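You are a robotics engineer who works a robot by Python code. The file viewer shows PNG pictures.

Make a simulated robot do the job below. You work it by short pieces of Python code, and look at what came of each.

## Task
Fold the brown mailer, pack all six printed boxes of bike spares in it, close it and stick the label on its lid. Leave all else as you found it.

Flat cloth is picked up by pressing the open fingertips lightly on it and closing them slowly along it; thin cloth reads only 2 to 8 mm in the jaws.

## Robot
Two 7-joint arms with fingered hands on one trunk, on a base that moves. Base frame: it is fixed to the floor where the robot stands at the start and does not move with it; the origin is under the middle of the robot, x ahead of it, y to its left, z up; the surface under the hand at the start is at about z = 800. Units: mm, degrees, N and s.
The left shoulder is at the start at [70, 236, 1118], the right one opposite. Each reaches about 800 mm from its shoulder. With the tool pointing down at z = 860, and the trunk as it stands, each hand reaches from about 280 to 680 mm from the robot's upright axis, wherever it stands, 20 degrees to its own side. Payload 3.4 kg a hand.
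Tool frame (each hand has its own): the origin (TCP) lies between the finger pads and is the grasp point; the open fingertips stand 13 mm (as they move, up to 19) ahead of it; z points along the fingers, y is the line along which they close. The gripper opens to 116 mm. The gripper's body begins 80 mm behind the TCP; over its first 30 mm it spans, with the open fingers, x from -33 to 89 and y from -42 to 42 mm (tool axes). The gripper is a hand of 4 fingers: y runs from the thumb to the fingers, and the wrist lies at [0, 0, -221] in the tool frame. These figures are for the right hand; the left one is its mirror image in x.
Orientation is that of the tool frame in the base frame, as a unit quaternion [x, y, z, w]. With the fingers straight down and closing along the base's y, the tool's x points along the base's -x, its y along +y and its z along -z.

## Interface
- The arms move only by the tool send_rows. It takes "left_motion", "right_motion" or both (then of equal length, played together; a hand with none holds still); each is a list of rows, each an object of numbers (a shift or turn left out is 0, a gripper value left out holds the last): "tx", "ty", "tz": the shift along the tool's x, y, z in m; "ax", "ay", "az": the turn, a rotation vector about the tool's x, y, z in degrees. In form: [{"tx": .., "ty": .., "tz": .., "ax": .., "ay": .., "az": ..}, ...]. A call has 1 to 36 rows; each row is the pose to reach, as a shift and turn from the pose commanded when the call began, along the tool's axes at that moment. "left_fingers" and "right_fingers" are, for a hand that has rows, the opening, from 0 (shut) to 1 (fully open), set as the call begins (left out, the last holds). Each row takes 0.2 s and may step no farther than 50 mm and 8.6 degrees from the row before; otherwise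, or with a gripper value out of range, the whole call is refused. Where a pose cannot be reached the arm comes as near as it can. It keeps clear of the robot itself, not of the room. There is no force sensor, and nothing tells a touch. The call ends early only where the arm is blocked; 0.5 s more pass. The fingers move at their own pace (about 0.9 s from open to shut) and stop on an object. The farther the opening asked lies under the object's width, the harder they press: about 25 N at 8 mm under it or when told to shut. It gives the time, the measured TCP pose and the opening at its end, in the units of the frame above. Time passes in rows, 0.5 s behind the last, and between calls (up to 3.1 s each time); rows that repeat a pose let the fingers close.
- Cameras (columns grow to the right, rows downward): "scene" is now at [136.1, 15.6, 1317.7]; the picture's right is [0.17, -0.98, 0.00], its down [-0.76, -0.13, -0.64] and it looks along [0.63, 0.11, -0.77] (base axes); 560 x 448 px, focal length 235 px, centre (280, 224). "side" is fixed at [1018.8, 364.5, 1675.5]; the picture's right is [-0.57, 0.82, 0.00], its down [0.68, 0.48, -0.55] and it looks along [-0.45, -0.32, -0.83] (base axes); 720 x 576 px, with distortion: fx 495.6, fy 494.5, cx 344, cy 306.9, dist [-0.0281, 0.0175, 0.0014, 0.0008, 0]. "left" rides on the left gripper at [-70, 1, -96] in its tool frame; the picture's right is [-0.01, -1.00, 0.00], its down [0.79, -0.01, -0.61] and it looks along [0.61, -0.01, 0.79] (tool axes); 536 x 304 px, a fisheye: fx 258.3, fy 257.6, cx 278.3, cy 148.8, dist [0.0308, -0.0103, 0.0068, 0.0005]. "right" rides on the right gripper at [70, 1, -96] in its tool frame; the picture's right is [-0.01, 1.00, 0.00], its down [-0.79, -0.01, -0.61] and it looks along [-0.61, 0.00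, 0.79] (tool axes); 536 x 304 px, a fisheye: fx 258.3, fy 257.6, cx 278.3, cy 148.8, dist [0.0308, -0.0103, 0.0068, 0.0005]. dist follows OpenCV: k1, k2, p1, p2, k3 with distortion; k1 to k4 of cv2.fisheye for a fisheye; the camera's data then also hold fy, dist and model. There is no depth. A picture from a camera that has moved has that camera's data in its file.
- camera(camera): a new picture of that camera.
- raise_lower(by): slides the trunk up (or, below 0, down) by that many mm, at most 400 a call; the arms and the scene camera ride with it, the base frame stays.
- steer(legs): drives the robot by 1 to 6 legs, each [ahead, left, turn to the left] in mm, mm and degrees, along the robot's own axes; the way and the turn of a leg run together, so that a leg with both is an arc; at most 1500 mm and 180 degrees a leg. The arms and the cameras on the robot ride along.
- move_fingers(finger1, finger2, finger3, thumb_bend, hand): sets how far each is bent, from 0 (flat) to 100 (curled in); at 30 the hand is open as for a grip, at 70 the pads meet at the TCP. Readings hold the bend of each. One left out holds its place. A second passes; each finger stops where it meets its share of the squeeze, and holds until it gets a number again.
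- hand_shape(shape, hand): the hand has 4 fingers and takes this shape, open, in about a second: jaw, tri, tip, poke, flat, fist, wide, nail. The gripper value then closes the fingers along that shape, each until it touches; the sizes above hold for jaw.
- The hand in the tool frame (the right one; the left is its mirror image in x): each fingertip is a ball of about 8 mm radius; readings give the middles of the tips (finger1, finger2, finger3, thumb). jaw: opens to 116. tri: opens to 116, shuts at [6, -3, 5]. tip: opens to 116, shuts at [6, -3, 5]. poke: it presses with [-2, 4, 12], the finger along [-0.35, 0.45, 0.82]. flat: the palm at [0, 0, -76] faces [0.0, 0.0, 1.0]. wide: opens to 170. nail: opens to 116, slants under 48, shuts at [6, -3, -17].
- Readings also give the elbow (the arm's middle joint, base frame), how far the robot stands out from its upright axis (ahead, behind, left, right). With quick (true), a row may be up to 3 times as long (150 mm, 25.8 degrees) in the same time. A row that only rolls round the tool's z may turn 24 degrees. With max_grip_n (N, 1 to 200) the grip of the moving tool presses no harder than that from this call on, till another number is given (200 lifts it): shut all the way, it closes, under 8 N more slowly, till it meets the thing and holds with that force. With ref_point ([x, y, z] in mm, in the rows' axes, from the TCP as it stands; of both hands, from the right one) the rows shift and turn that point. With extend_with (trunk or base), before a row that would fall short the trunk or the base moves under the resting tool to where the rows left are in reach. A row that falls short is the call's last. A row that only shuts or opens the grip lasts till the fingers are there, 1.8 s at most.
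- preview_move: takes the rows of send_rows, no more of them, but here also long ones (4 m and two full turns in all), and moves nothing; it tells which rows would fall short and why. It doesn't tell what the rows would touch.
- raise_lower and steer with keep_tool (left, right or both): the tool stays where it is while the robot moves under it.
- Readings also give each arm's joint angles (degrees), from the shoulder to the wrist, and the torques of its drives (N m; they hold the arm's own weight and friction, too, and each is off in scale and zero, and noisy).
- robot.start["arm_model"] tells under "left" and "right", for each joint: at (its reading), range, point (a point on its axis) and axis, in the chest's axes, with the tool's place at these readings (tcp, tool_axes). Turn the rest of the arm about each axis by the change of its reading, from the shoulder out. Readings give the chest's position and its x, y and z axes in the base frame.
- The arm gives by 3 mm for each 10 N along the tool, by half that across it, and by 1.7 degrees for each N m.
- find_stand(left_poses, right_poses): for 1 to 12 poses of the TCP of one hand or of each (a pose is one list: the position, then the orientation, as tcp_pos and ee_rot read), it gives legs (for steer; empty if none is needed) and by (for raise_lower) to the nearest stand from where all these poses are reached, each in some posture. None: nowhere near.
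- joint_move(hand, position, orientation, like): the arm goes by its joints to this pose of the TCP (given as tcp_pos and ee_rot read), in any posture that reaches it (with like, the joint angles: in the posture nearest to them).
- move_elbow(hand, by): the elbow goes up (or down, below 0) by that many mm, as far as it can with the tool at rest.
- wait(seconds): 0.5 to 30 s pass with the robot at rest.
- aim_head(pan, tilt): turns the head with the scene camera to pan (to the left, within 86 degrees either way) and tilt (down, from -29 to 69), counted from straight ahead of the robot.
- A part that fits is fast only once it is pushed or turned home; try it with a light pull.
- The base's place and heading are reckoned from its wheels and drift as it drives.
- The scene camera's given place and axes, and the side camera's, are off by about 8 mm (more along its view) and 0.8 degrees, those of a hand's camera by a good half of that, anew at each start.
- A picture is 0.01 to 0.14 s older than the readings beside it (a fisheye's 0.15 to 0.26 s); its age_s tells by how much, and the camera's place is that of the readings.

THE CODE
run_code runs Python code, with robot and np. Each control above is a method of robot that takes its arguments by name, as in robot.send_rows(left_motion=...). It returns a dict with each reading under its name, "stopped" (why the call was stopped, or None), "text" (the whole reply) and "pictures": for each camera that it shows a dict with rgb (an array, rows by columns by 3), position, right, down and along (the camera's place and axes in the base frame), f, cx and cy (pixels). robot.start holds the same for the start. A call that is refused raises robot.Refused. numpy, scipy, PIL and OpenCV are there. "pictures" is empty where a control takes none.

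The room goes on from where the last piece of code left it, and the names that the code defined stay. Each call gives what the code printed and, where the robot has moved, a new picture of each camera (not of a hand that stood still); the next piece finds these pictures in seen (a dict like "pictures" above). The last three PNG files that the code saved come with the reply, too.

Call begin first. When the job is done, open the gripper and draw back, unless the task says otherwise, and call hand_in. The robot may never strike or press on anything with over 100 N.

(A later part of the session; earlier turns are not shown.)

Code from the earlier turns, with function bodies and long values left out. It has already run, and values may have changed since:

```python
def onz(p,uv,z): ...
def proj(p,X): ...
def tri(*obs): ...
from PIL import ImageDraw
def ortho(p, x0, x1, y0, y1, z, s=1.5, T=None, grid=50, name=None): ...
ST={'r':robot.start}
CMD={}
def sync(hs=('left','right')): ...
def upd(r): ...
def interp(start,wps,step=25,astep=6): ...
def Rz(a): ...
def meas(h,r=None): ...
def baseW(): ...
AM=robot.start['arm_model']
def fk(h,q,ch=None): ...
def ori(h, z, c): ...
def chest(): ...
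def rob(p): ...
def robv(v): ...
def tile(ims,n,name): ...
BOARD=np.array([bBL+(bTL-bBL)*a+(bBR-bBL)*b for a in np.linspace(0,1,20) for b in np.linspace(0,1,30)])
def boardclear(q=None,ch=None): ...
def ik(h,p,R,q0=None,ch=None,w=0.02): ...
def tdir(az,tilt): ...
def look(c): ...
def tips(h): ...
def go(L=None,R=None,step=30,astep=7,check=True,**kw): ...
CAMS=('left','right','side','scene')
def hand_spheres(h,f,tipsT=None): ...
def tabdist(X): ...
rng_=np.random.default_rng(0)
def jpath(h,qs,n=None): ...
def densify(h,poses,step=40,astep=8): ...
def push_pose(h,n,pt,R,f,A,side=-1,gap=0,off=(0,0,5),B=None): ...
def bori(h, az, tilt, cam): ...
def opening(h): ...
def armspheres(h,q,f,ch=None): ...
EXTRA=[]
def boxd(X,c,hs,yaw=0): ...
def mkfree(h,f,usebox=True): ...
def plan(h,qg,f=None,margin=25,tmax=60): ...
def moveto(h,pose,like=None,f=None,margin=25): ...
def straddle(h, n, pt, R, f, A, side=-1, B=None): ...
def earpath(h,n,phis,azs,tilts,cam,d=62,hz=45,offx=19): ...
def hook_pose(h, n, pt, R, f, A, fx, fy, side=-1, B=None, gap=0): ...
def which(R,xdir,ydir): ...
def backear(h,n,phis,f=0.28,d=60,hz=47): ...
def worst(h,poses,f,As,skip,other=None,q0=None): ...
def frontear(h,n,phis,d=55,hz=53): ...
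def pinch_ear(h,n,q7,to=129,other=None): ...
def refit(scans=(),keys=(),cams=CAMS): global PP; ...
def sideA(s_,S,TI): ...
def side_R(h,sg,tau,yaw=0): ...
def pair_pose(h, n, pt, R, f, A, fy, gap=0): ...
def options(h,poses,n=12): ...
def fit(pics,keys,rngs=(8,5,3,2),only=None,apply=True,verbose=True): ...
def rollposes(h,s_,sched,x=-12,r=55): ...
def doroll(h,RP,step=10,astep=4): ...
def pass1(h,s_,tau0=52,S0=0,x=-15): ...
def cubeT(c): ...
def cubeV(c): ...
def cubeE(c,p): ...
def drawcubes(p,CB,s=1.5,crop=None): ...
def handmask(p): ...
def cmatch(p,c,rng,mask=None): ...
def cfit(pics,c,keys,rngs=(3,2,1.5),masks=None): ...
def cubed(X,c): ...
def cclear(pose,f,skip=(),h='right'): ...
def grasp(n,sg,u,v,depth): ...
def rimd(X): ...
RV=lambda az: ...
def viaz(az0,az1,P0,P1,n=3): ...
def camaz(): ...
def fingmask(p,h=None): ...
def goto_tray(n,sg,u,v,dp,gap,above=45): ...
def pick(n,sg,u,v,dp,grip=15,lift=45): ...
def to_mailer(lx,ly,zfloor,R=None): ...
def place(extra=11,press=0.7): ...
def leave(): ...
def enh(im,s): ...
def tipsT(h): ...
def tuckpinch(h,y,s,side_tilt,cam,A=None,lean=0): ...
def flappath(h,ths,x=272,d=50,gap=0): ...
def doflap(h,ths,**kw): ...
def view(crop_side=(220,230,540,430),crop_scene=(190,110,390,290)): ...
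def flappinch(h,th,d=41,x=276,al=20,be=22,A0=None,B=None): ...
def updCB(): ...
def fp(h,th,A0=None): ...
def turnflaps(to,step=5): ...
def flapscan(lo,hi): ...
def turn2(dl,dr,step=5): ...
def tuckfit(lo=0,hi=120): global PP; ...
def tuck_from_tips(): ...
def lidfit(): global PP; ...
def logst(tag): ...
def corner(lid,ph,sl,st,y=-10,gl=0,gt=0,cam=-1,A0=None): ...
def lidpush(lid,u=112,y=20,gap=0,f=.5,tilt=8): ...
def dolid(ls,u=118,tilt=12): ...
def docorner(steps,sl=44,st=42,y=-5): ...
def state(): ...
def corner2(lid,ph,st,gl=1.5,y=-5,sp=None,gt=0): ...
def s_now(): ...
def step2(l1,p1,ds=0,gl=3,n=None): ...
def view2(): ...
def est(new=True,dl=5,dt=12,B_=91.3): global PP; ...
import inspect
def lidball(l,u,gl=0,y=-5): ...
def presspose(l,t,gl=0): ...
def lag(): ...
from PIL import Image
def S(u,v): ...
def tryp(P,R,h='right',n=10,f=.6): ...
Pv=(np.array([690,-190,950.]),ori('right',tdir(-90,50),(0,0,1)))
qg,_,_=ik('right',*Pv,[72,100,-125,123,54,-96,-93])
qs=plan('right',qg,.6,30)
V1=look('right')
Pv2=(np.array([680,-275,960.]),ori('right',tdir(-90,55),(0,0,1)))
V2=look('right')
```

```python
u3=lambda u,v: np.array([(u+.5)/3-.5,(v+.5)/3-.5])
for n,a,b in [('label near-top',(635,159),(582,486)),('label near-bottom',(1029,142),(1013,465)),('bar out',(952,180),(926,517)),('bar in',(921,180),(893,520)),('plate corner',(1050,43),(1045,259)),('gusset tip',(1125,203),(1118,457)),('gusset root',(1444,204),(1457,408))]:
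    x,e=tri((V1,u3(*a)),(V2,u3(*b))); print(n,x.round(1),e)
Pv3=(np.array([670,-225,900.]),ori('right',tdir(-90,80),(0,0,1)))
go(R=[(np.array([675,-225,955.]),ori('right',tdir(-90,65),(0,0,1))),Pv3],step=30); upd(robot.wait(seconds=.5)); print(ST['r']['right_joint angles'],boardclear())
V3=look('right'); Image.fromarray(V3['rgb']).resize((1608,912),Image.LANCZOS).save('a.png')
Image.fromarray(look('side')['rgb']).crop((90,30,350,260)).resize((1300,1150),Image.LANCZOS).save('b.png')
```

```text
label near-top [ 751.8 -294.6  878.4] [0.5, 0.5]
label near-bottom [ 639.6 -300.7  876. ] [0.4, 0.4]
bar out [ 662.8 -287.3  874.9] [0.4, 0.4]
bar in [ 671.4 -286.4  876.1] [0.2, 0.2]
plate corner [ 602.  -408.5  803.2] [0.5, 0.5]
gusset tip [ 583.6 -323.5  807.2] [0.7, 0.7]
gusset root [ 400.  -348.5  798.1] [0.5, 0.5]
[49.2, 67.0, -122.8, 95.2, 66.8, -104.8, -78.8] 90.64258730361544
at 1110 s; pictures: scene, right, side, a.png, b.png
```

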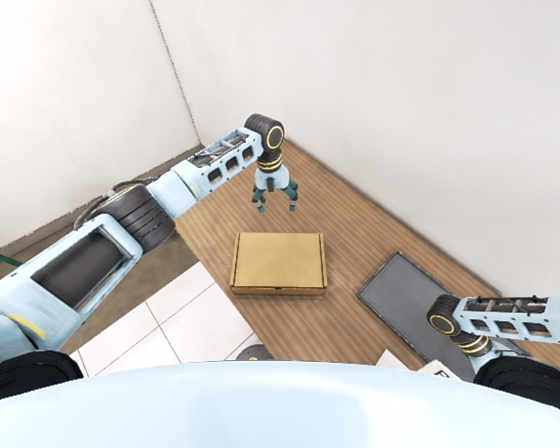

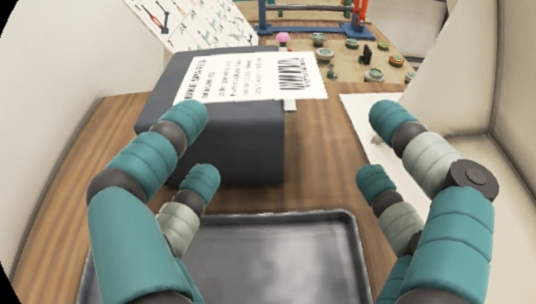

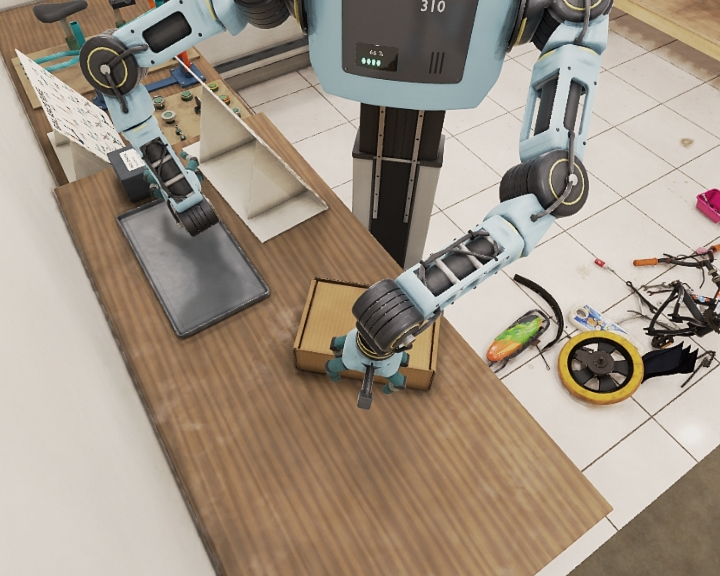

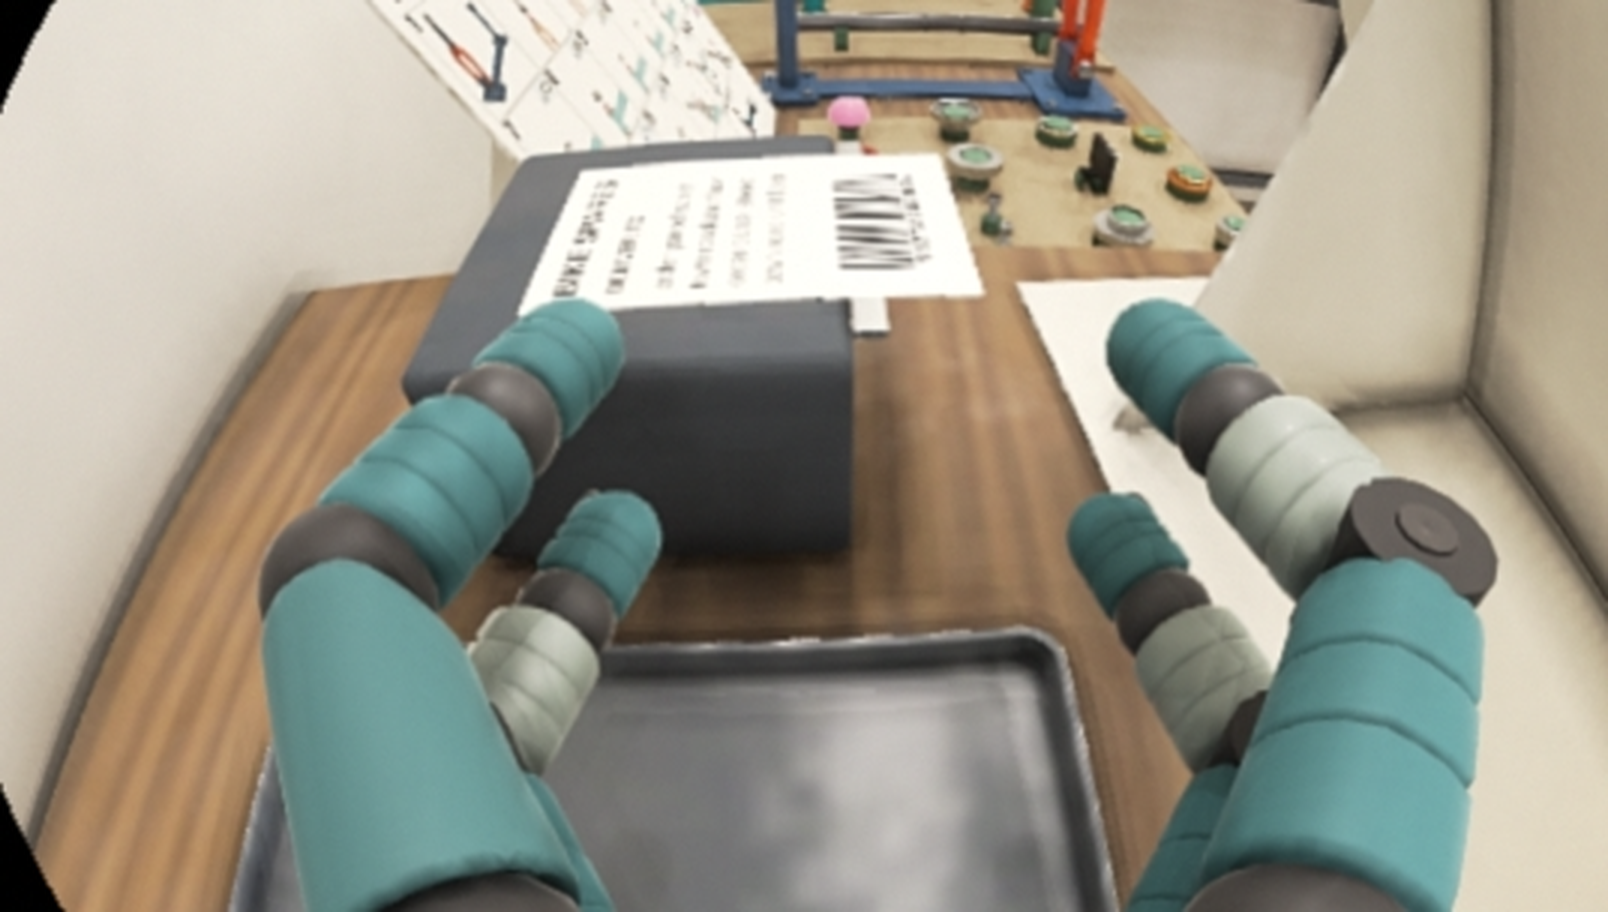

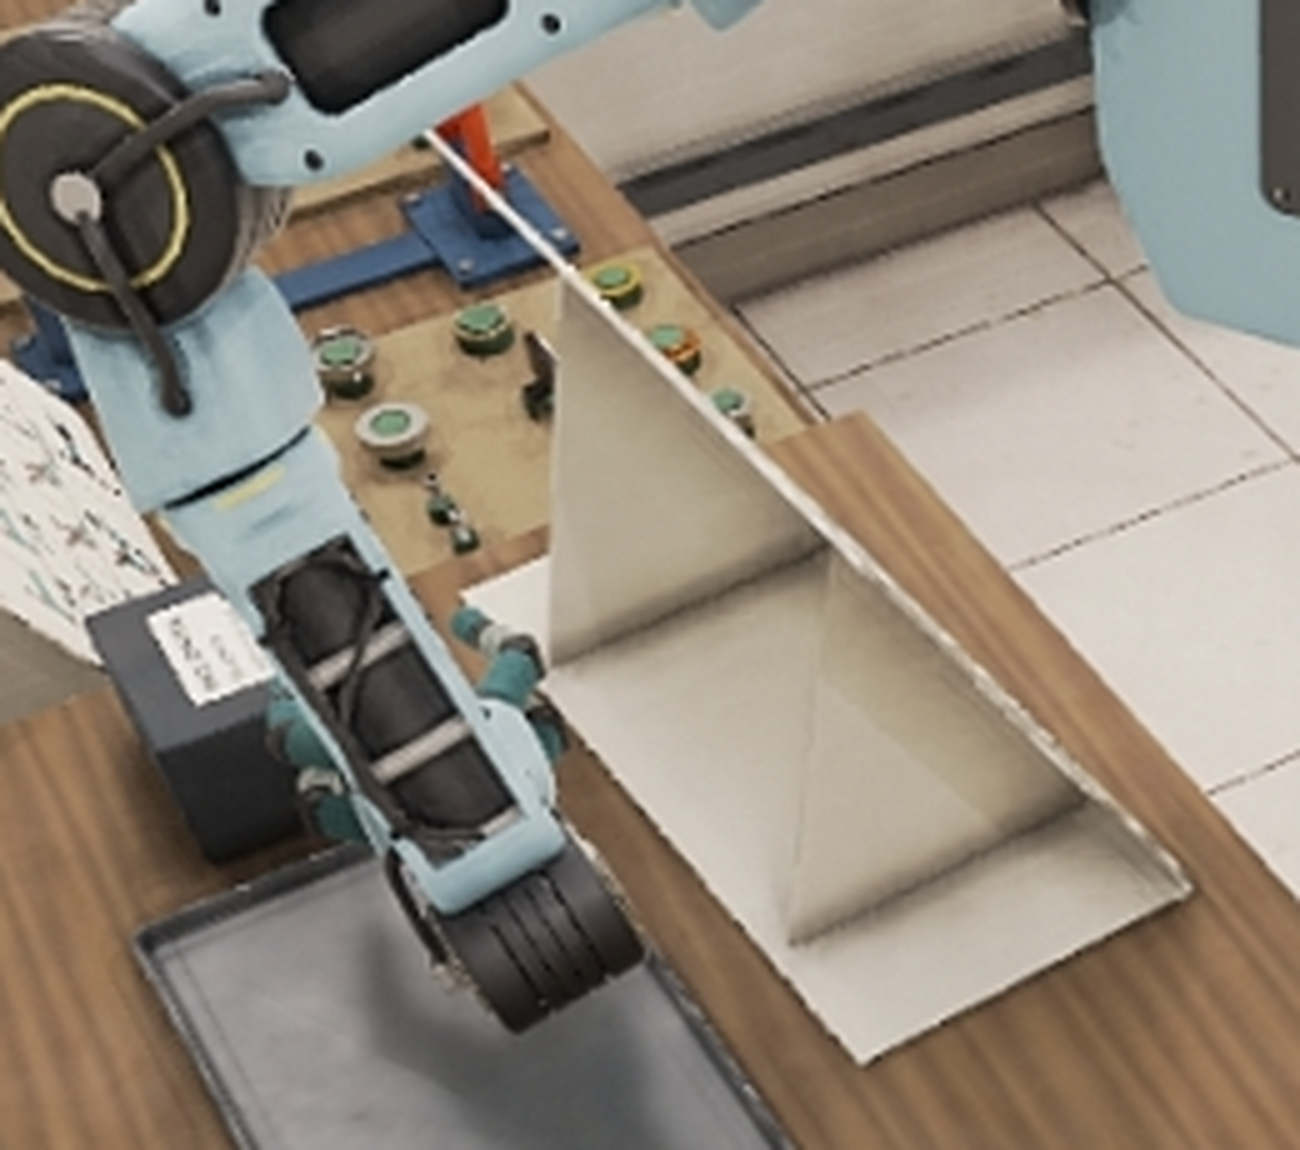

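```python
ps_=look('side'); b5=lambda u,v: np.array([90+(u+.5)/5-.5,30+(v+.5)/5-.5])
print('near gusset tip/root, far tip/root, plate corners',onz(ps_,np.array([b5(790,945),b5(1085,800),b5(552,667),b5(828,545),b5(863,1063),b5(1192,886),b5(462,592)]),803).round(0).tolist())
print(BOARD.shape,BOARD.min(0),BOARD.max(0))
for n,a,b in [('label near-bottom',(1013,465),(984,295)),('far-bottom',(978,221),(940,155)),('far-top',(601,240),(580,171)),('bar out',(926,517),(889,331))]:
    x,e=tri((V2,u3(*a)),(V3,u3(*b))); print(n,x.round(1),e)
ch0=chest(); bw=baseW()
def vch(dh,dz=0,dxy=(0,0)):
    c=np.array([bw[0],bw[1],0]); return (Rz(dh).apply(ch0[0]-c)+c+[dxy[0],dxy[1],dz],Rz(dh)*ch0[1])
RG=ori('left',tdir(-90,83),(-1,0,0)); PG=np.array([632,-333,877.])
for hd,dz in [(0,-100),(-15,-100),(-30,-100),(-30,-50),(-45,-50)]:
    ch=vch(hd-bw[2],dz); rg=np.array(AM['left']['range']); out=[]
    for i in range(12):
        q,e1,e2=ik('left',PG,RG,rg[:,0]+(rg[:,1]-rg[:,0])*rng_.uniform(.15,.85,7),ch,w=.003)
        if e1<1 and e2<.5 and not any(abs(q-o).max()<25 for o in out): out.append(q)
    print(hd,dz)
    for q in out: print('   ',q.round(0),'elb',fk('left',q,ch)[2][3].round(0),'sh',fk('left',q,ch)[2][1].round(0))
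print(ST['r']['text'][-700:])
```

```text
near gusset tip/root, far tip/root, plate corners [[550.0, -77.0, 803.0], [381.0, -95.0, 803.0], [578.0, -326.0, 803.0], [410.0, -345.0, 803.0], [550.0, 9.0, 803.0], [363.0, -15.0, 803.0], [598.0, -409.0, 803.0]]
(600, 3) [ 364.37 -439.81  800.  ] [ 580.21    1.8  1062.  ]
label near-bottom [ 640.  -300.9  875.4] [0.2, 0.2]
far-bottom [ 643.4 -376.7  875.3] [0.4, 0.4]
far-top [ 757.  -371.9  875.6] [0.2, 0.2]
bar out [ 663.3 -287.4  875. ] [0.2, 0.2]
0 -100
-15 -100
    [  55.  -12. -104.   38.   35.   26.   31.] elb [ 537.  131. 1060.] sh [ 355.  267. 1215.]
    [  35.  -17.  -51.   38.  123.  -30. -111.] elb [ 485.  129. 1015.] sh [ 355.  267. 1215.]
    [  56.  -12. -106.   38. -141.  -27. -150.] elb [ 538.  129. 1063.] sh [ 355.  267. 1215.]
    [ 37. -15. -58.  38. -47.  28.  66.] elb [ 493.  133. 1019.] sh [ 355.  267. 1215.]
    [ 30. -21. -35.  38. -78.  36.  73.] elb [ 466.  119. 1012.] sh [ 355.  267. 1215.]
-30 -100
    [ 16.  -8. -25.  66.  86. -34. -90.] elb [466. 135. 963.] sh [ 404.  227. 1215.]
    [ 45.  14. -81.  66.  33.  13.  16.] elb [ 591.  164. 1024.] sh [ 404.  227. 1215.]
    [  65.   11. -115.   66.  -93.  -29.  171.] elb [ 627.  130. 1087.] sh [ 404.  227. 1215.]
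    [ 37.  12. -69.  66. -10.  12.  48.] elb [ 569.  168. 1003.] sh [ 404.  227. 1215.]
    [ 52.  14. -94.  66.  60.  18.  -1.] elb [ 609.  155. 1047.] sh [ 404.  227. 1215.]
    [ 28.   7. -53.  66. -55.  17.  79.] elb [534. 165. 981.] sh [ 404.  227. 1215.]
-30 -50
    [ 26.  -1. -46.  51. -46.  26.  60.] elb [ 512.  138. 1029.] sh [ 404.  227. 1265.]
    [  40.    7.  -78.   51. -163.  -22. -154.] elb [ 563.  140. 1058.] sh [ 404.  227. 1265.]
    [ 44.   7. -87.  51.  34.  24.  17.] elb [ 574.  137. 1069.] sh [ 404.  227. 1265.]
    [  23.   -4.  -37.   51.  121.  -29. -115.] elb [ 498.  132. 1025.] sh [ 404.  227. 1265.]
    [  17.  -22.    1.   51.   76.  -47. -111.] elb [ 440.   87. 1032.] sh [ 404.  227. 1265.]
-45 -50
    [ 32.  28. -71.  72.  47.  19.  -2.] elb [ 616.  152. 1054.] sh [ 441.  176. 1265.]
    [  10.   10.  -27.   72.  118.  -23. -108.] elb [ 517.  151. 1002.] sh [ 441.  176. 1265.]
    [  27.   26.  -63.   72. -150.  -16. -171.] elb [ 602.  156. 1043.] sh [ 441.  176. 1265.]
    [  50.   29. -101.   72.  -98.  -32.  163.] elb [ 653.  120. 1100.] sh [ 441.  176. 1265.]
    [ 24.  25. -58.  72.  16.  15.  18.] elb [ 591.  159. 1035.] sh [ 441.  176. 1265.]
    [  5.  -6.  -6.  72. -91.  38.  79.] elb [456. 118. 997.] sh [ 441.  176. 1265.]
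pos: [508.8, -491.9, 899.3]
right_ee_rot: [-0.41, 0.649, -0.343, -0.542]
right_opening: 69.0
right_shape: jaw
right_bend: [46.0, 46.0, 46.0, 46.0]
right_fingertips: [[19.1, 42.5, 4.1], [-19.0, 42.5, 4.1], [-19.3, -42.3, 5.8], [17.7, -43.2, 5.7]]
right_joint angles: [49.2, 67.0, -122.8, 95.2, 66.8, -104.8, -78.8]
right_joint torques: [3.59, 5.49, 0.49, 0.17, 0.12, -0.77, 0.02]
right_elbow: [577.3, -412.4, 1216.2]
trunk travel left (down, up): [-819.0, 121.0]
robot x, y, heading: [233.6, -43.4, 24.7]
stands out: [637.0, 263.0, 302.0, 570.0]
chest position: [236.6, -47.0, 1314.5]
chest axes: [[0.9084, 0.418, -0.0025], [-0.418, 0.9084, 0.0015], [0.0028, -0.0003, 1.0]]
head pan, tilt: [0.0, 58.1]
at 1110 s; pictures: none, as the robot has not moved
```

```python
def tripts(a,b,c,s=12):
    a,b,c=map(np.array,(a,b,c)); n=22
    return np.array([a+(b-a)*i/n+(c-a)*j/n for i in range(n+1) for j in range(n+1-i)],float)
GUS=np.r_[tripts((552,-77,803),(381,-95,803),(535,-80,1050)),tripts((582,-325,803),(405,-346,803),(562,-328,1050))]
if len(BOARD)==600: BOARD0=BOARD.copy(); BOARD=np.r_[BOARD,np.repeat(GUS,1,0)]
import copy
class fake:
    def __init__(s,dh=0,dz=0,ql=None,qr=None): s.a=(dh,dz,ql,qr)
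    def __enter__(s):
        dh,dz,ql,qr=s.a; s.r=ST['r']; r={k:v for k,v in s.r.items()}; x,y,h=r['robot x, y, heading']; c=np.array([x,y,0])
        r['robot x, y, heading']=[x,y,h+dh]; r['chest position']=list(Rz(dh).apply(np.array(r['chest position'])-c)+c+[0,0,dz]); r['chest axes']=Rz(dh).apply(np.array(r['chest axes'])).tolist()
        if ql is not None: r['left_joint angles']=list(ql)
        if qr is not None: r['right_joint angles']=list(qr)
        ST['r']=r
    def __exit__(s,*a): ST['r']=s.r
DH=-80
with fake(DH,0):
    RLp=ori('left',tdir(-90,75),(-1,0,0)); qL,e1,e2=ik('left',np.array([700,-190,1020.]),RLp,[44,7,-87,51,34,24,17]); print('left',qL.round(0),e1,e2,fk('left',qL)[2][[3,5]].round(0))
for P,z,c in [((430,-130,1170),(0.3,.6,-.7),(1,0,0)),((430,-130,1170),(0.3,.6,-.7),(0,-1,0)),((420,-200,1150),(0.4,.3,-.85),(0,-1,0)),((420,-200,1150),(0.4,.3,-.85),(1,0,0))]:
    q,e1,e2=ik('right',rob(np.array(P,float)),ori('right',robv(np.array(z)),robv(np.array(c,float))),[70,60,-100,110,60,-60,-60]); print(P,z,c,q.round(0),round(e1,1),round(e2,1),fk('right',q)[2][[3,5]].round(0))
    o=[]
    for dh in range(0,DH-1,-10):
        with fake(dh,0,qL,q): o.append((round(mkfree('left',.3)(qL)),round(mkfree('right',.6)(q))))
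    print(o)
```

```text
left [ 61.  46. -96.  95.  37.  10.  27.] 0.008189111832940656 0.003405661869310992 [[ 650.  293. 1212.]
 [ 700.   24. 1077.]]
(430, -130, 1170) (0.3, 0.6, -0.7) (1, 0, 0) [ 145.   62. -146.  140.   74.  -28. -171.] 19.2 12.1 [[ 703. -112. 1417.]
 [ 610.  160. 1317.]]
[(93, 141), (94, 141), (91, 141), (116, 141), (127, 127), (123, 106), (119, 81), (98, 59), (70, 69)]
(430, -130, 1170) (0.3, 0.6, -0.7) (0, -1, 0) [  81.   75.  -77.  131.   98.  -51. -135.] 0.0 0.0 [[ 718. -131. 1305.]
 [ 666.  168. 1330.]]
[(93, 157), (94, 158), (91, 158), (116, 143), (127, 128), (123, 108), (119, 86), (98, 70), (70, 88)]
(420, -200, 1150) (0.4, 0.3, -0.85) (0, -1, 0) [  88.   80.  -82.  137.   83.  -66. -125.] 0.0 0.0 [[ 710. -153. 1315.]
 [ 646.  144. 1341.]]
[(93, 166), (94, 172), (91, 150), (116, 131), (127, 113), (123, 84), (119, 55), (98, 66), (70, 100)]
(420, -200, 1150) (0.4, 0.3, -0.85) (1, 0, 0) [ 148.   59. -146.  143.   71.  -51. -171.] 22.2 12.4 [[ 698. -108. 1432.]
 [ 589.  157. 1326.]]
[(93, 134), (94, 134), (91, 134), (116, 134), (127, 124), (123, 91), (119, 56), (98, 53), (70, 79)]
at 1110 s; pictures: none, as the robot has not moved
```

```python
go(R=[(np.array([690,-200,960.]),ori('right',tdir(-90,60),(0,0,1)))],step=30)
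PRk=(rob(np.array([430,-130,1170.])),ori('right',robv(np.array((0.3,.6,-.7))),robv(np.array((0,-1,0.)))))
moveto('right',PRk,like=[81,75,-77,131,98,-51,-135],margin=35)
print(ST['r']['right_joint angles'],boardclear())
pL,RL_,_=fk('left',qL)
moveto('left',(pL,RL_),like=qL,f=.3,margin=35)
print(ST['r']['left_joint angles'],chest()[0],ST['r']['stands out'])
o=[]
for dh in range(0,DH-1,-5):
    with fake(dh,0): o.append((round(mkfree('left',.3)(ST['r']['left_joint angles'])),round(mkfree('right',.6)(ST['r']['right_joint angles']))))
print(o)
```

```text
[84.3, 76.5, -80.8, 131.5, 99.0, -50.2, -135.9] 196.3834685692996
[60.7, 47.1, -95.1, 97.1, 37.8, 9.0, 26.0] [ 230.18   60.26 1314.8 ] [567.0, 263.0, 484.0, 561.0]
[(97, 161), (98, 161), (97, 161), (97, 161), (96, 161), (101, 151), (118, 140), (139, 133), (132, 125), (129, 117), (129, 106), (129, 95), (114, 84), (103, 74), (93, 73), (82, 77), (65, 93)]
at 1125 s; pictures: scene, right, left, side
```

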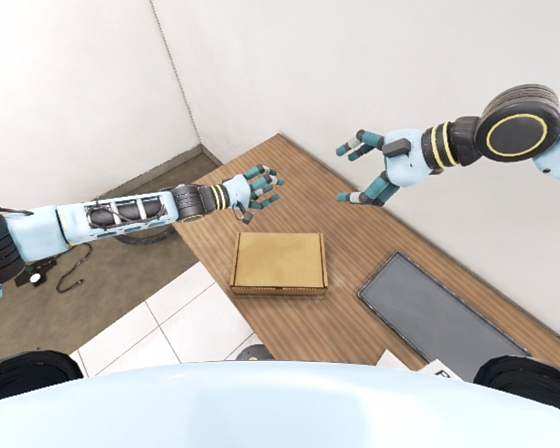

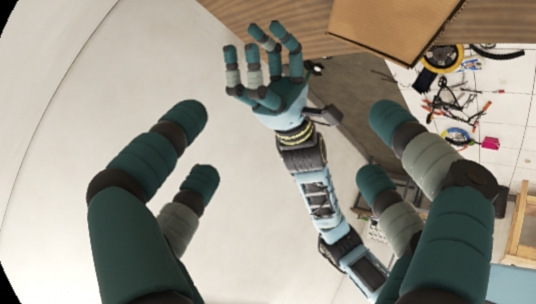

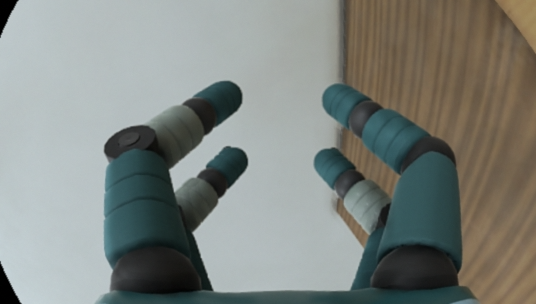

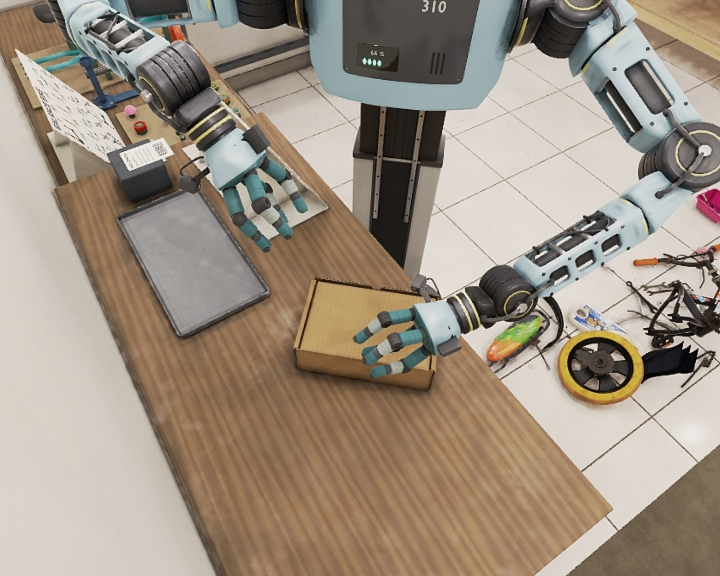

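```python
S_before=look('side')
r=upd(robot.steer(legs=[[0,0,-40]])); sync(); print(r.get('stopped'),baseW(),chest()[0]); print(r['text'][:300])
```

```text
None [227.92  56.64   9.9 ] [ 232.74   58.38 1314.7 ]
time_s: 1127.4
left_tcp_pos: [750.8, -172.1, 1022.4]
left_ee_rot: [0.788, 0.099, 0.076, 0.603]
left_opening: 35.2
left_shape: jaw
left_bend: [58.0, 58.0, 58.0, 58.0]
left_fingertips: [[-19.8, 25.0, 4.3], [18.9, 24.8, 5.3], [17.9, -24.9, 5.2], [-17.8, -24.7, 4.2]]
left_joint angles: [60.7, 47.1, -95.
at 1127 s; pictures: scene, right, left, side
```

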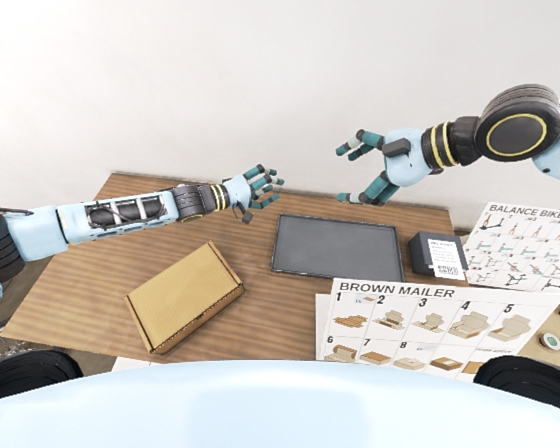

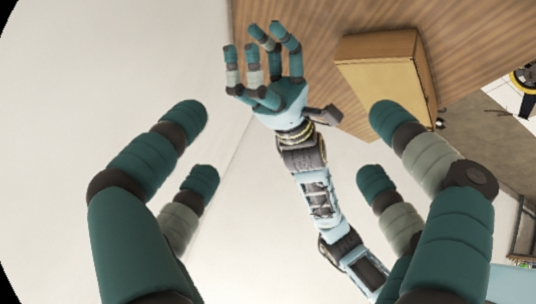

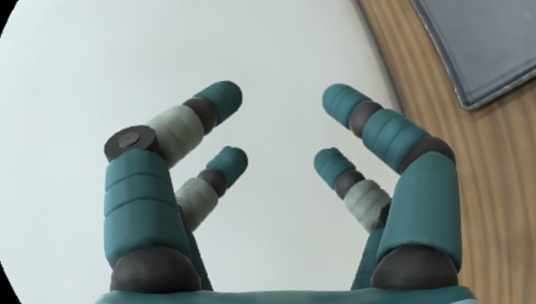

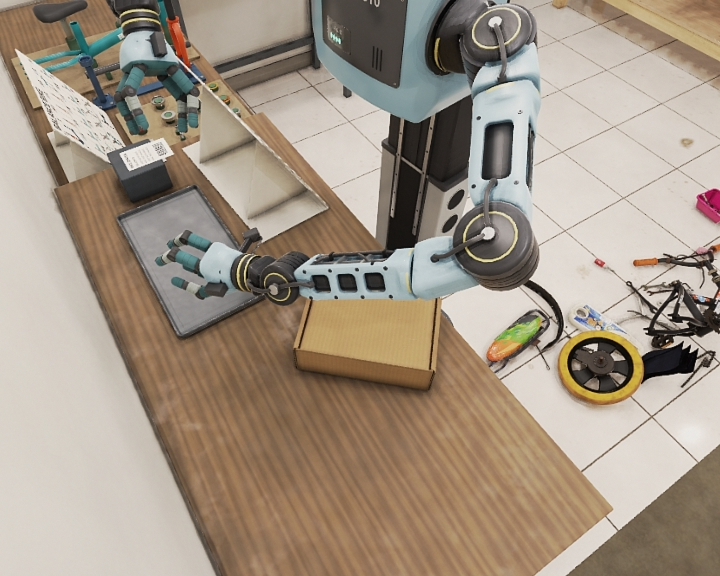

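```python
r=upd(robot.steer(legs=[[0,0,-40]])); sync(); print(r.get('stopped'),baseW(),chest()[0])
upd(robot.aim_head(pan=0,tilt=48))
print(meas('left')[0],meas('right')[0],mkfree('left',.3)(ST['r']['left_joint angles']))
LAB=np.array([[640,-300.9,875.4],[643.4,-376.7,875.4],[757,-371.9,875.6],[753.6,-296,875.6]])
def drawpoly(p,polys,s=3,crop=None):
    I=Image.fromarray(p['rgb']); crop=crop or (0,0,*I.size); I=I.crop(crop); I=I.resize((int(I.size[0]*s),int(I.size[1]*s)),Image.LANCZOS); d=ImageDraw.Draw(I)
    for P in polys:
        P=np.array(P); X=np.concatenate([np.linspace(P[i],P[(i+1)%len(P)],12) for i in range(len(P))]); u=(proj(p,X)+.5-np.array(crop[:2]))*s
        d.line([tuple(a) for a in u],fill=(255,0,0))
    return I
PP={c_:look(c_) for c_ in CAMS}
tile([drawpoly(PP['left'],[LAB],2),drawpoly(PP['right'],[LAB],2)],1,'o.png')
```

```text
None [224.95  58.22 -30.1 ] [ 232.42   57.9  1314.6 ]
[ 698.85 -194.82 1022.1 ] [ 538.03 -268.09 1171.7 ] 68.0330492830177
at 1131 s; pictures: scene, right, left, side, o.png
```

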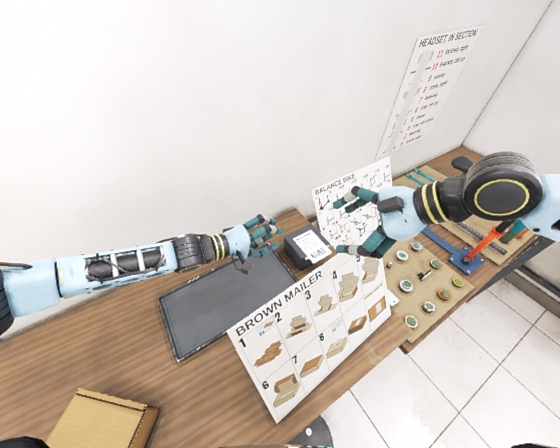

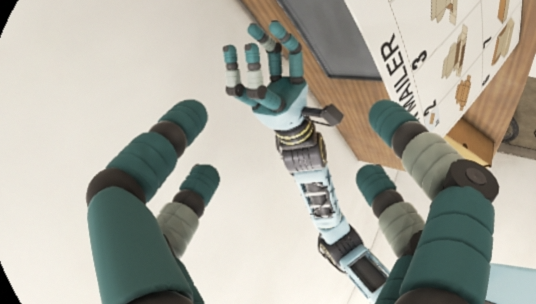

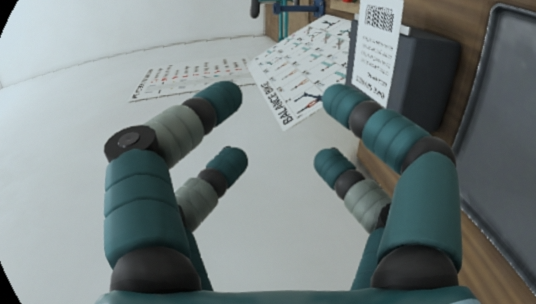

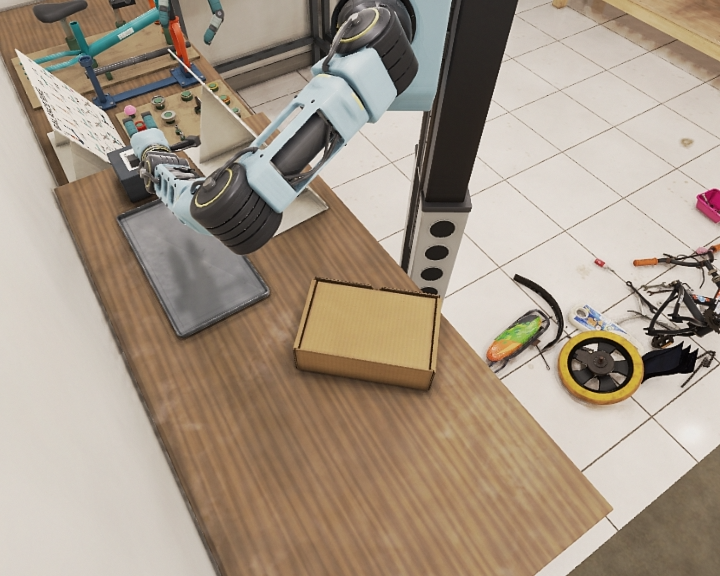

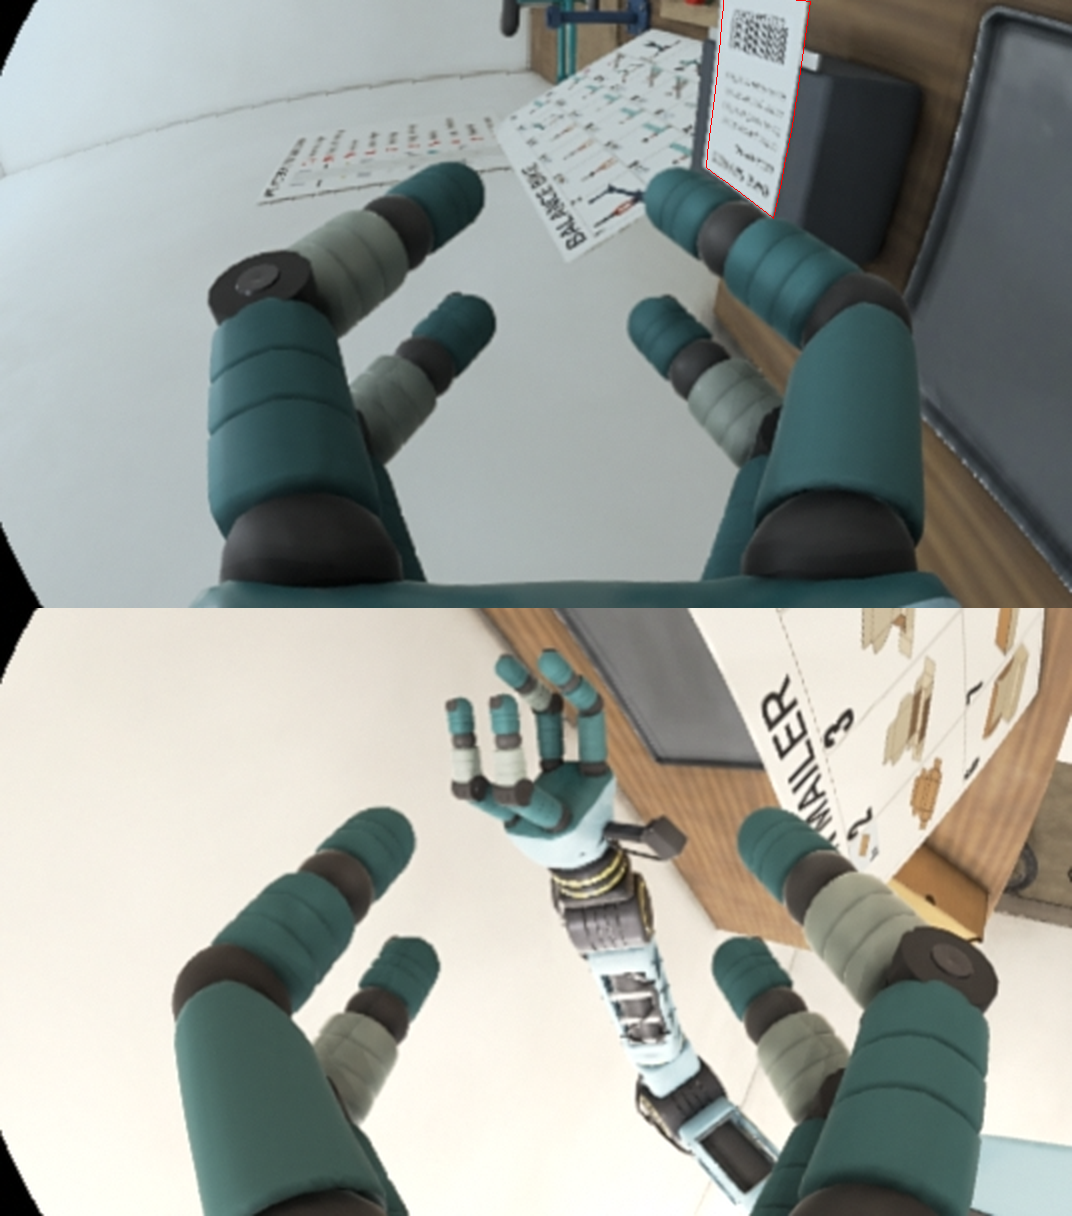

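```python
src=inspect.getsource(mkfree).replace("(boxd(X,[745,-340,850],[75,60,60],3)-r_)","(boxd(X,[727,-334,837],[53,58,38],2.5)-r_)").replace("[705,-25,815],[115,195,32]","[710,-35,811],[101,192,11]").replace("BOARD[None,::3]","BOARD[None,::1]")
exec(src); MKSRC=src
EXTRA[:]=[([800,-680,930],[120,200,150],0)]
upd(robot.raise_lower(by=-50,keep_tool='both')); sync()
Po=(np.array([640,-420,1130.]),ori('right',tdir(0,15),(0,-1,0)))
q,e1,e2=ik('right',*Po); print(q.round(0),e1,e2,mkfree('right',1)(q),fk('right',q)[2][[3,5]].round(0))
RG=ori('left',tdir(-90,83),(-1,0,0))
way=[(np.array([690,-240,960.]),ori('left',tdir(-90,78),(-1,0,0))),(np.array([650,-255,885.]),RG),(np.array([633,-270,877.]),RG),(np.array([633,-333,877.]),RG)]
q=np.array(ST['r']['left_joint angles'])
dd=mkfree('left',.25)
for ps in interp(CMD['left'],way,20,7):
    q,e1,e2=ik('left',*ps,q); print(ps[0].round(0),q.round(0),round(e1,1),round(dd(q)))
```

```text
[  96.   42.  -85.   80.   90.  -85. -171.] 0.6586948082218658 0.4739386080936568 37.83947773596082 [[ 282. -433. 1290.]
 [ 582. -418. 1344.]]
[ 698. -206. 1007.] [ 64.  47. -95. 100.  39.   6.  28.] 0.0 67
[ 695. -217.  992.] [ 60.  44. -92.  96.  38.   7.  26.] 0.0 70
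[ 693. -229.  976.] [ 57.  41. -90.  92.  38.   8.  24.] 0.0 75
[ 690. -240.  960.] [ 54.  37. -89.  88.  37.  10.  23.] 0.0 64
[ 682. -243.  945.] [ 51.  35. -87.  85.  37.  11.  20.] 0.0 50
[ 674. -246.  930.] [ 48.  33. -86.  83.  36.  14.  18.] 0.0 36
[ 666. -249.  915.] [ 45.  31. -85.  79.  36.  16.  16.] 0.0 24
[ 658. -252.  900.] [ 43.  28. -85.  76.  36.  19.  15.] 0.0 16
[ 650. -255.  885.] [ 41.  26. -85.  72.  35.  22.  13.] 0.0 9
[ 642. -262.  881.] [ 40.  24. -84.  71.  35.  21.  12.] 0.0 5
[ 633. -270.  877.] [ 39.  22. -83.  70.  35.  21.  11.] 0.0 1
[ 633. -286.  877.] [ 40.  19. -84.  66.  35.  21.  12.] 0.0 7
[ 633. -302.  877.] [ 41.  16. -85.  62.  35.  21.  13.] 0.0 10
[ 633. -317.  877.] [ 42.  12. -86.  57.  35.  22.  14.] 0.0 9
[ 633. -333.  877.] [ 44.   8. -87.  52.  35.  23.  16.] 0.0 9
at 1132 s; pictures: scene, side
```

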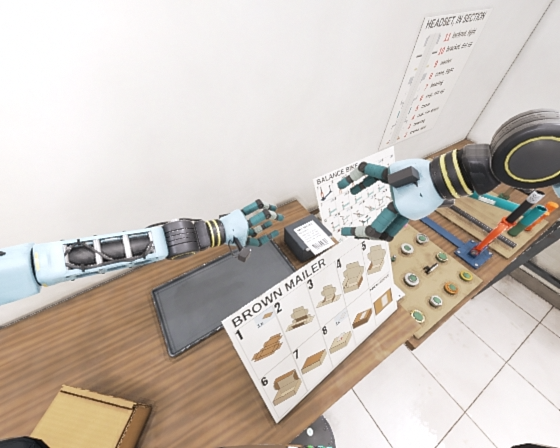

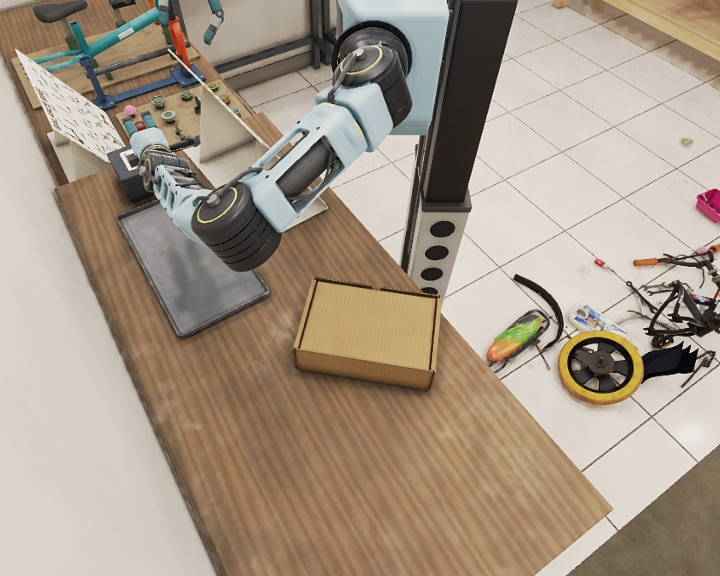

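```python
def brk(h,pose,f,q=None):
    q,e1,e2=ik(h,*pose,q); X,r_,p,R=armspheres(h,q,f); G=np.r_[hand_spheres(h,f)[1],['fore']*7,['upper']*6]
    D={'tray':boxd(X,[710,-35,811],[101,192,11],3)-r_,'block':boxd(X,[727,-334,837],[53,58,38],2.5)-r_,'bar':boxd(X,[669.5,-337,874],[4.5,50,1.5],2.5)-r_,'table':tabdist(X)-r_,
       'board':np.linalg.norm(X[:,None]-BOARD[None],axis=2).min(1)-r_}
    return q,{k:(round(float(v.min())),str(G[v.argmin()])) for k,v in D.items()}
for t in (83,80):
  RG=ori('left',tdir(-90,t),(-1,0,0))
  for P in [(660,-270,930),(640,-280,895),(634,-284,881),(634,-310,878),(634,-333,876.5)]:
    print(t,P,*brk('left',(np.array(P,float),RG),.2))
for P,z,c in [((640,-420,1150),tdir(0,25),(0,-1,0)),((650,-400,1150),tdir(20,35),(0,-1,1)),((660,-400,1150),tdir(10,30),(-1,-1,0)),((680,-370,1150),tdir(10,20),(-1,0,0))]:
    q,e1,e2=ik('right',np.array(P,float),ori('right',z,c)); print(P,q.round(0),round(e1,1),round(mkfree('right',1)(q)))
```

```text
83 (660, -270, 930) [ 45.34  27.83 -84.37  78.38  38.79  15.61  13.31] {'tray': (56, 'dist'), 'block': (25, 'dist'), 'bar': (30, 'tip'), 'table': (78, 'dist'), 'board': (70, 'wrist')}
83 (640, -280, 895) [ 41.89  22.34 -84.93  71.22  39.06  18.98   9.92] {'tray': (21, 'dist'), 'block': (4, 'tip'), 'bar': (-2, 'tip'), 'table': (43, 'dist'), 'board': (46, 'wrist')}
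83 (634, -284, 881) [ 41.18  19.9  -85.86  67.45  39.27  20.95   9.29] {'tray': (10, 'dist'), 'block': (10, 'tip'), 'bar': (7, 'tip'), 'table': (29, 'dist'), 'board': (38, 'wrist')}
83 (634, -310, 878) [ 43.18  13.82 -87.56  59.71  39.27  22.35  11.34] {'tray': (22, 'prox'), 'block': (9, 'dist'), 'bar': (10, 'tip'), 'table': (26, 'dist'), 'board': (32, 'tip')}
83 (634, -333, 876.5) [ 45.07   7.97 -89.5   51.82  39.25  24.1   13.86] {'tray': (25, 'palm'), 'block': (8, 'prox'), 'bar': (12, 'tip'), 'table': (25, 'dist'), 'board': (28, 'dist')}
80 (660, -270, 930) [ 46.12  28.62 -83.99  80.58  37.07  11.    15.53] {'tray': (58, 'dist'), 'block': (26, 'tip'), 'bar': (30, 'tip'), 'table': (80, 'dist'), 'board': (70, 'wrist')}
80 (640, -280, 895) [ 42.11  23.29 -83.83  73.85  37.33  13.94  11.49] {'tray': (23, 'dist'), 'block': (5, 'tip'), 'bar': (-1, 'tip'), 'table': (45, 'dist'), 'board': (46, 'wrist')}
80 (634, -284, 881) [ 41.32  20.97 -84.64  70.31  37.77  15.8   10.43] {'tray': (11, 'dist'), 'block': (10, 'tip'), 'bar': (7, 'tip'), 'table': (31, 'dist'), 'board': (39, 'wrist')}
80 (634, -310, 878) [ 43.54  15.06 -86.57  62.84  38.16  17.2   12.13] {'tray': (24, 'prox'), 'block': (9, 'dist'), 'bar': (10, 'tip'), 'table': (28, 'dist'), 'board': (32, 'tip')}
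80 (634, -333, 876.5) [ 45.65   9.43 -88.73  55.36  38.51  18.91  14.34] {'tray': (29, 'palm'), 'block': (8, 'prox'), 'bar': (12, 'tip'), 'table': (27, 'dist'), 'board': (28, 'dist')}
(640, -420, 1150) [ 100.   49.  -88.   89.   92.  -75. -170.] 0.0 48
(650, -400, 1150) [ 141.   43. -146.  111.   90.  -25. -171.] 19.3 30
(660, -400, 1150) [  98.   49.  -87.   88.   95.  -69. -129.] 0.0 57
(680, -370, 1150) [102.  35. -91.  77.  98. -78. -77.] 0.0 65
at 1132 s; pictures: none, as the robot has not moved
```

```python
Po=(np.array([660,-400,1150.]),ori('right',tdir(10,30),(-1,-1,0)))
moveto('right',Po,like=[98,49,-87,88,95,-69,-129],f=1,margin=40)
RG=ori('left',tdir(-90,82),(-1,0,0))
go(L=[(np.array([690,-240,965.]),ori('left',tdir(-90,78),(-1,0,0))),(np.array([650,-268,935.]),RG)],lf=.2,step=20); upd(robot.wait(seconds=.5))
LA=look('left')
go(L=[(np.array([630,-278,908.]),RG)],step=10); upd(robot.wait(seconds=.5))
print(meas('left')[0],ST['r']['left_joint angles'],tips('left').round(1))
PP={c_:look(c_) for c_ in CAMS}
tile([drawpoly(LA,[LAB],2),drawpoly(PP['left'],[LAB],2),drawpoly(PP['right'],[LAB],2)],2,'o.png')
```

```text
[ 629.45 -278.11  906.6 ] [37.4, 23.6, -78.9, 76.6, 33.1, 13.0, 10.9] [[ 610.6 -285.2  925.8]
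 [ 648.9 -284.9  924.9]
 [ 647.9 -280.   886. ]
 [ 611.2 -280.9  887.3]]
at 1140 s; pictures: scene, right, left, side
```

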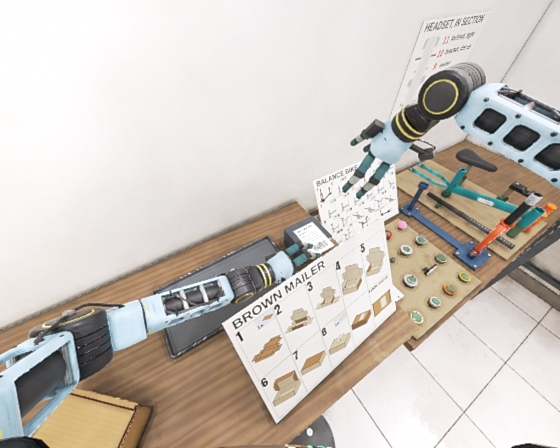

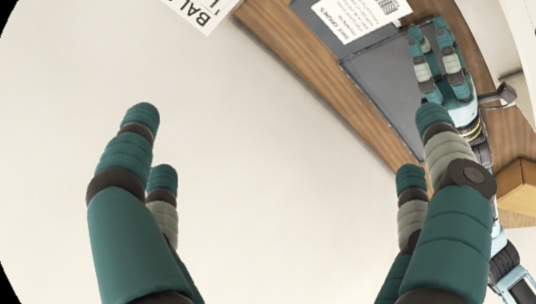

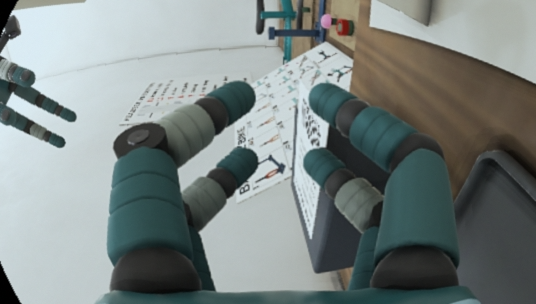

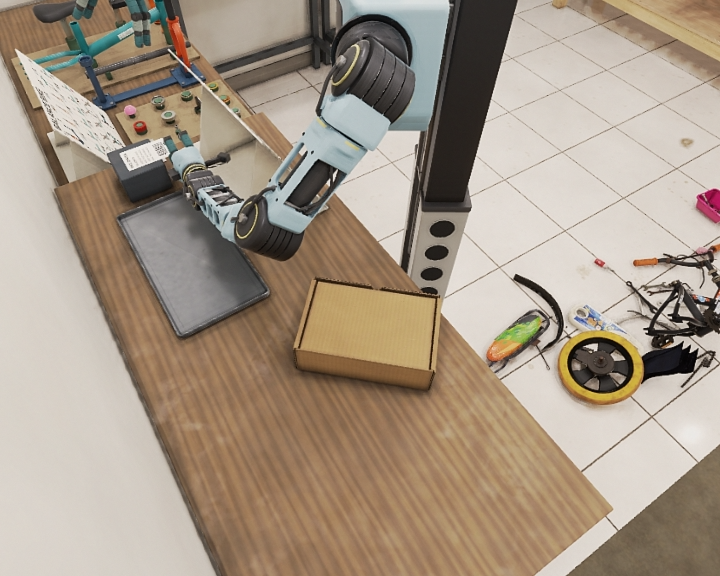

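```python
Po=(np.array([665,-410,1130.]),ori('right',tdir(-20,12),(-1,-1,0)))
q,e1,e2=ik('right',*Po); print(q.round(0),e1,mkfree('right',1)(q))
go(R=[Po]); upd(robot.wait(seconds=.5))
PP={c_:look(c_) for c_ in CAMS}
def ballc(P,r=8,n=16): return [np.array(P)+r*np.array([np.cos(a),np.sin(a),0]) for a in np.linspace(0,2*np.pi,n,endpoint=False)]
tile([drawpoly(LA,[LAB],4,(220,0,440,260)),drawpoly(PP['left'],[LAB],4,(200,20,420,280))],2,'l1.png')
drawpoly(PP['right'],[LAB]+[ballc(t) for t in tips('left')[:2]],5,(230,0,500,200)).save('l2.png')
```

```text
[  98.   33.  -89.   71.   89.  -87. -127.] 0.004423824711939067 48.87947894624132
at 1142 s; pictures: scene, right, side, l1.png, l2.png
```

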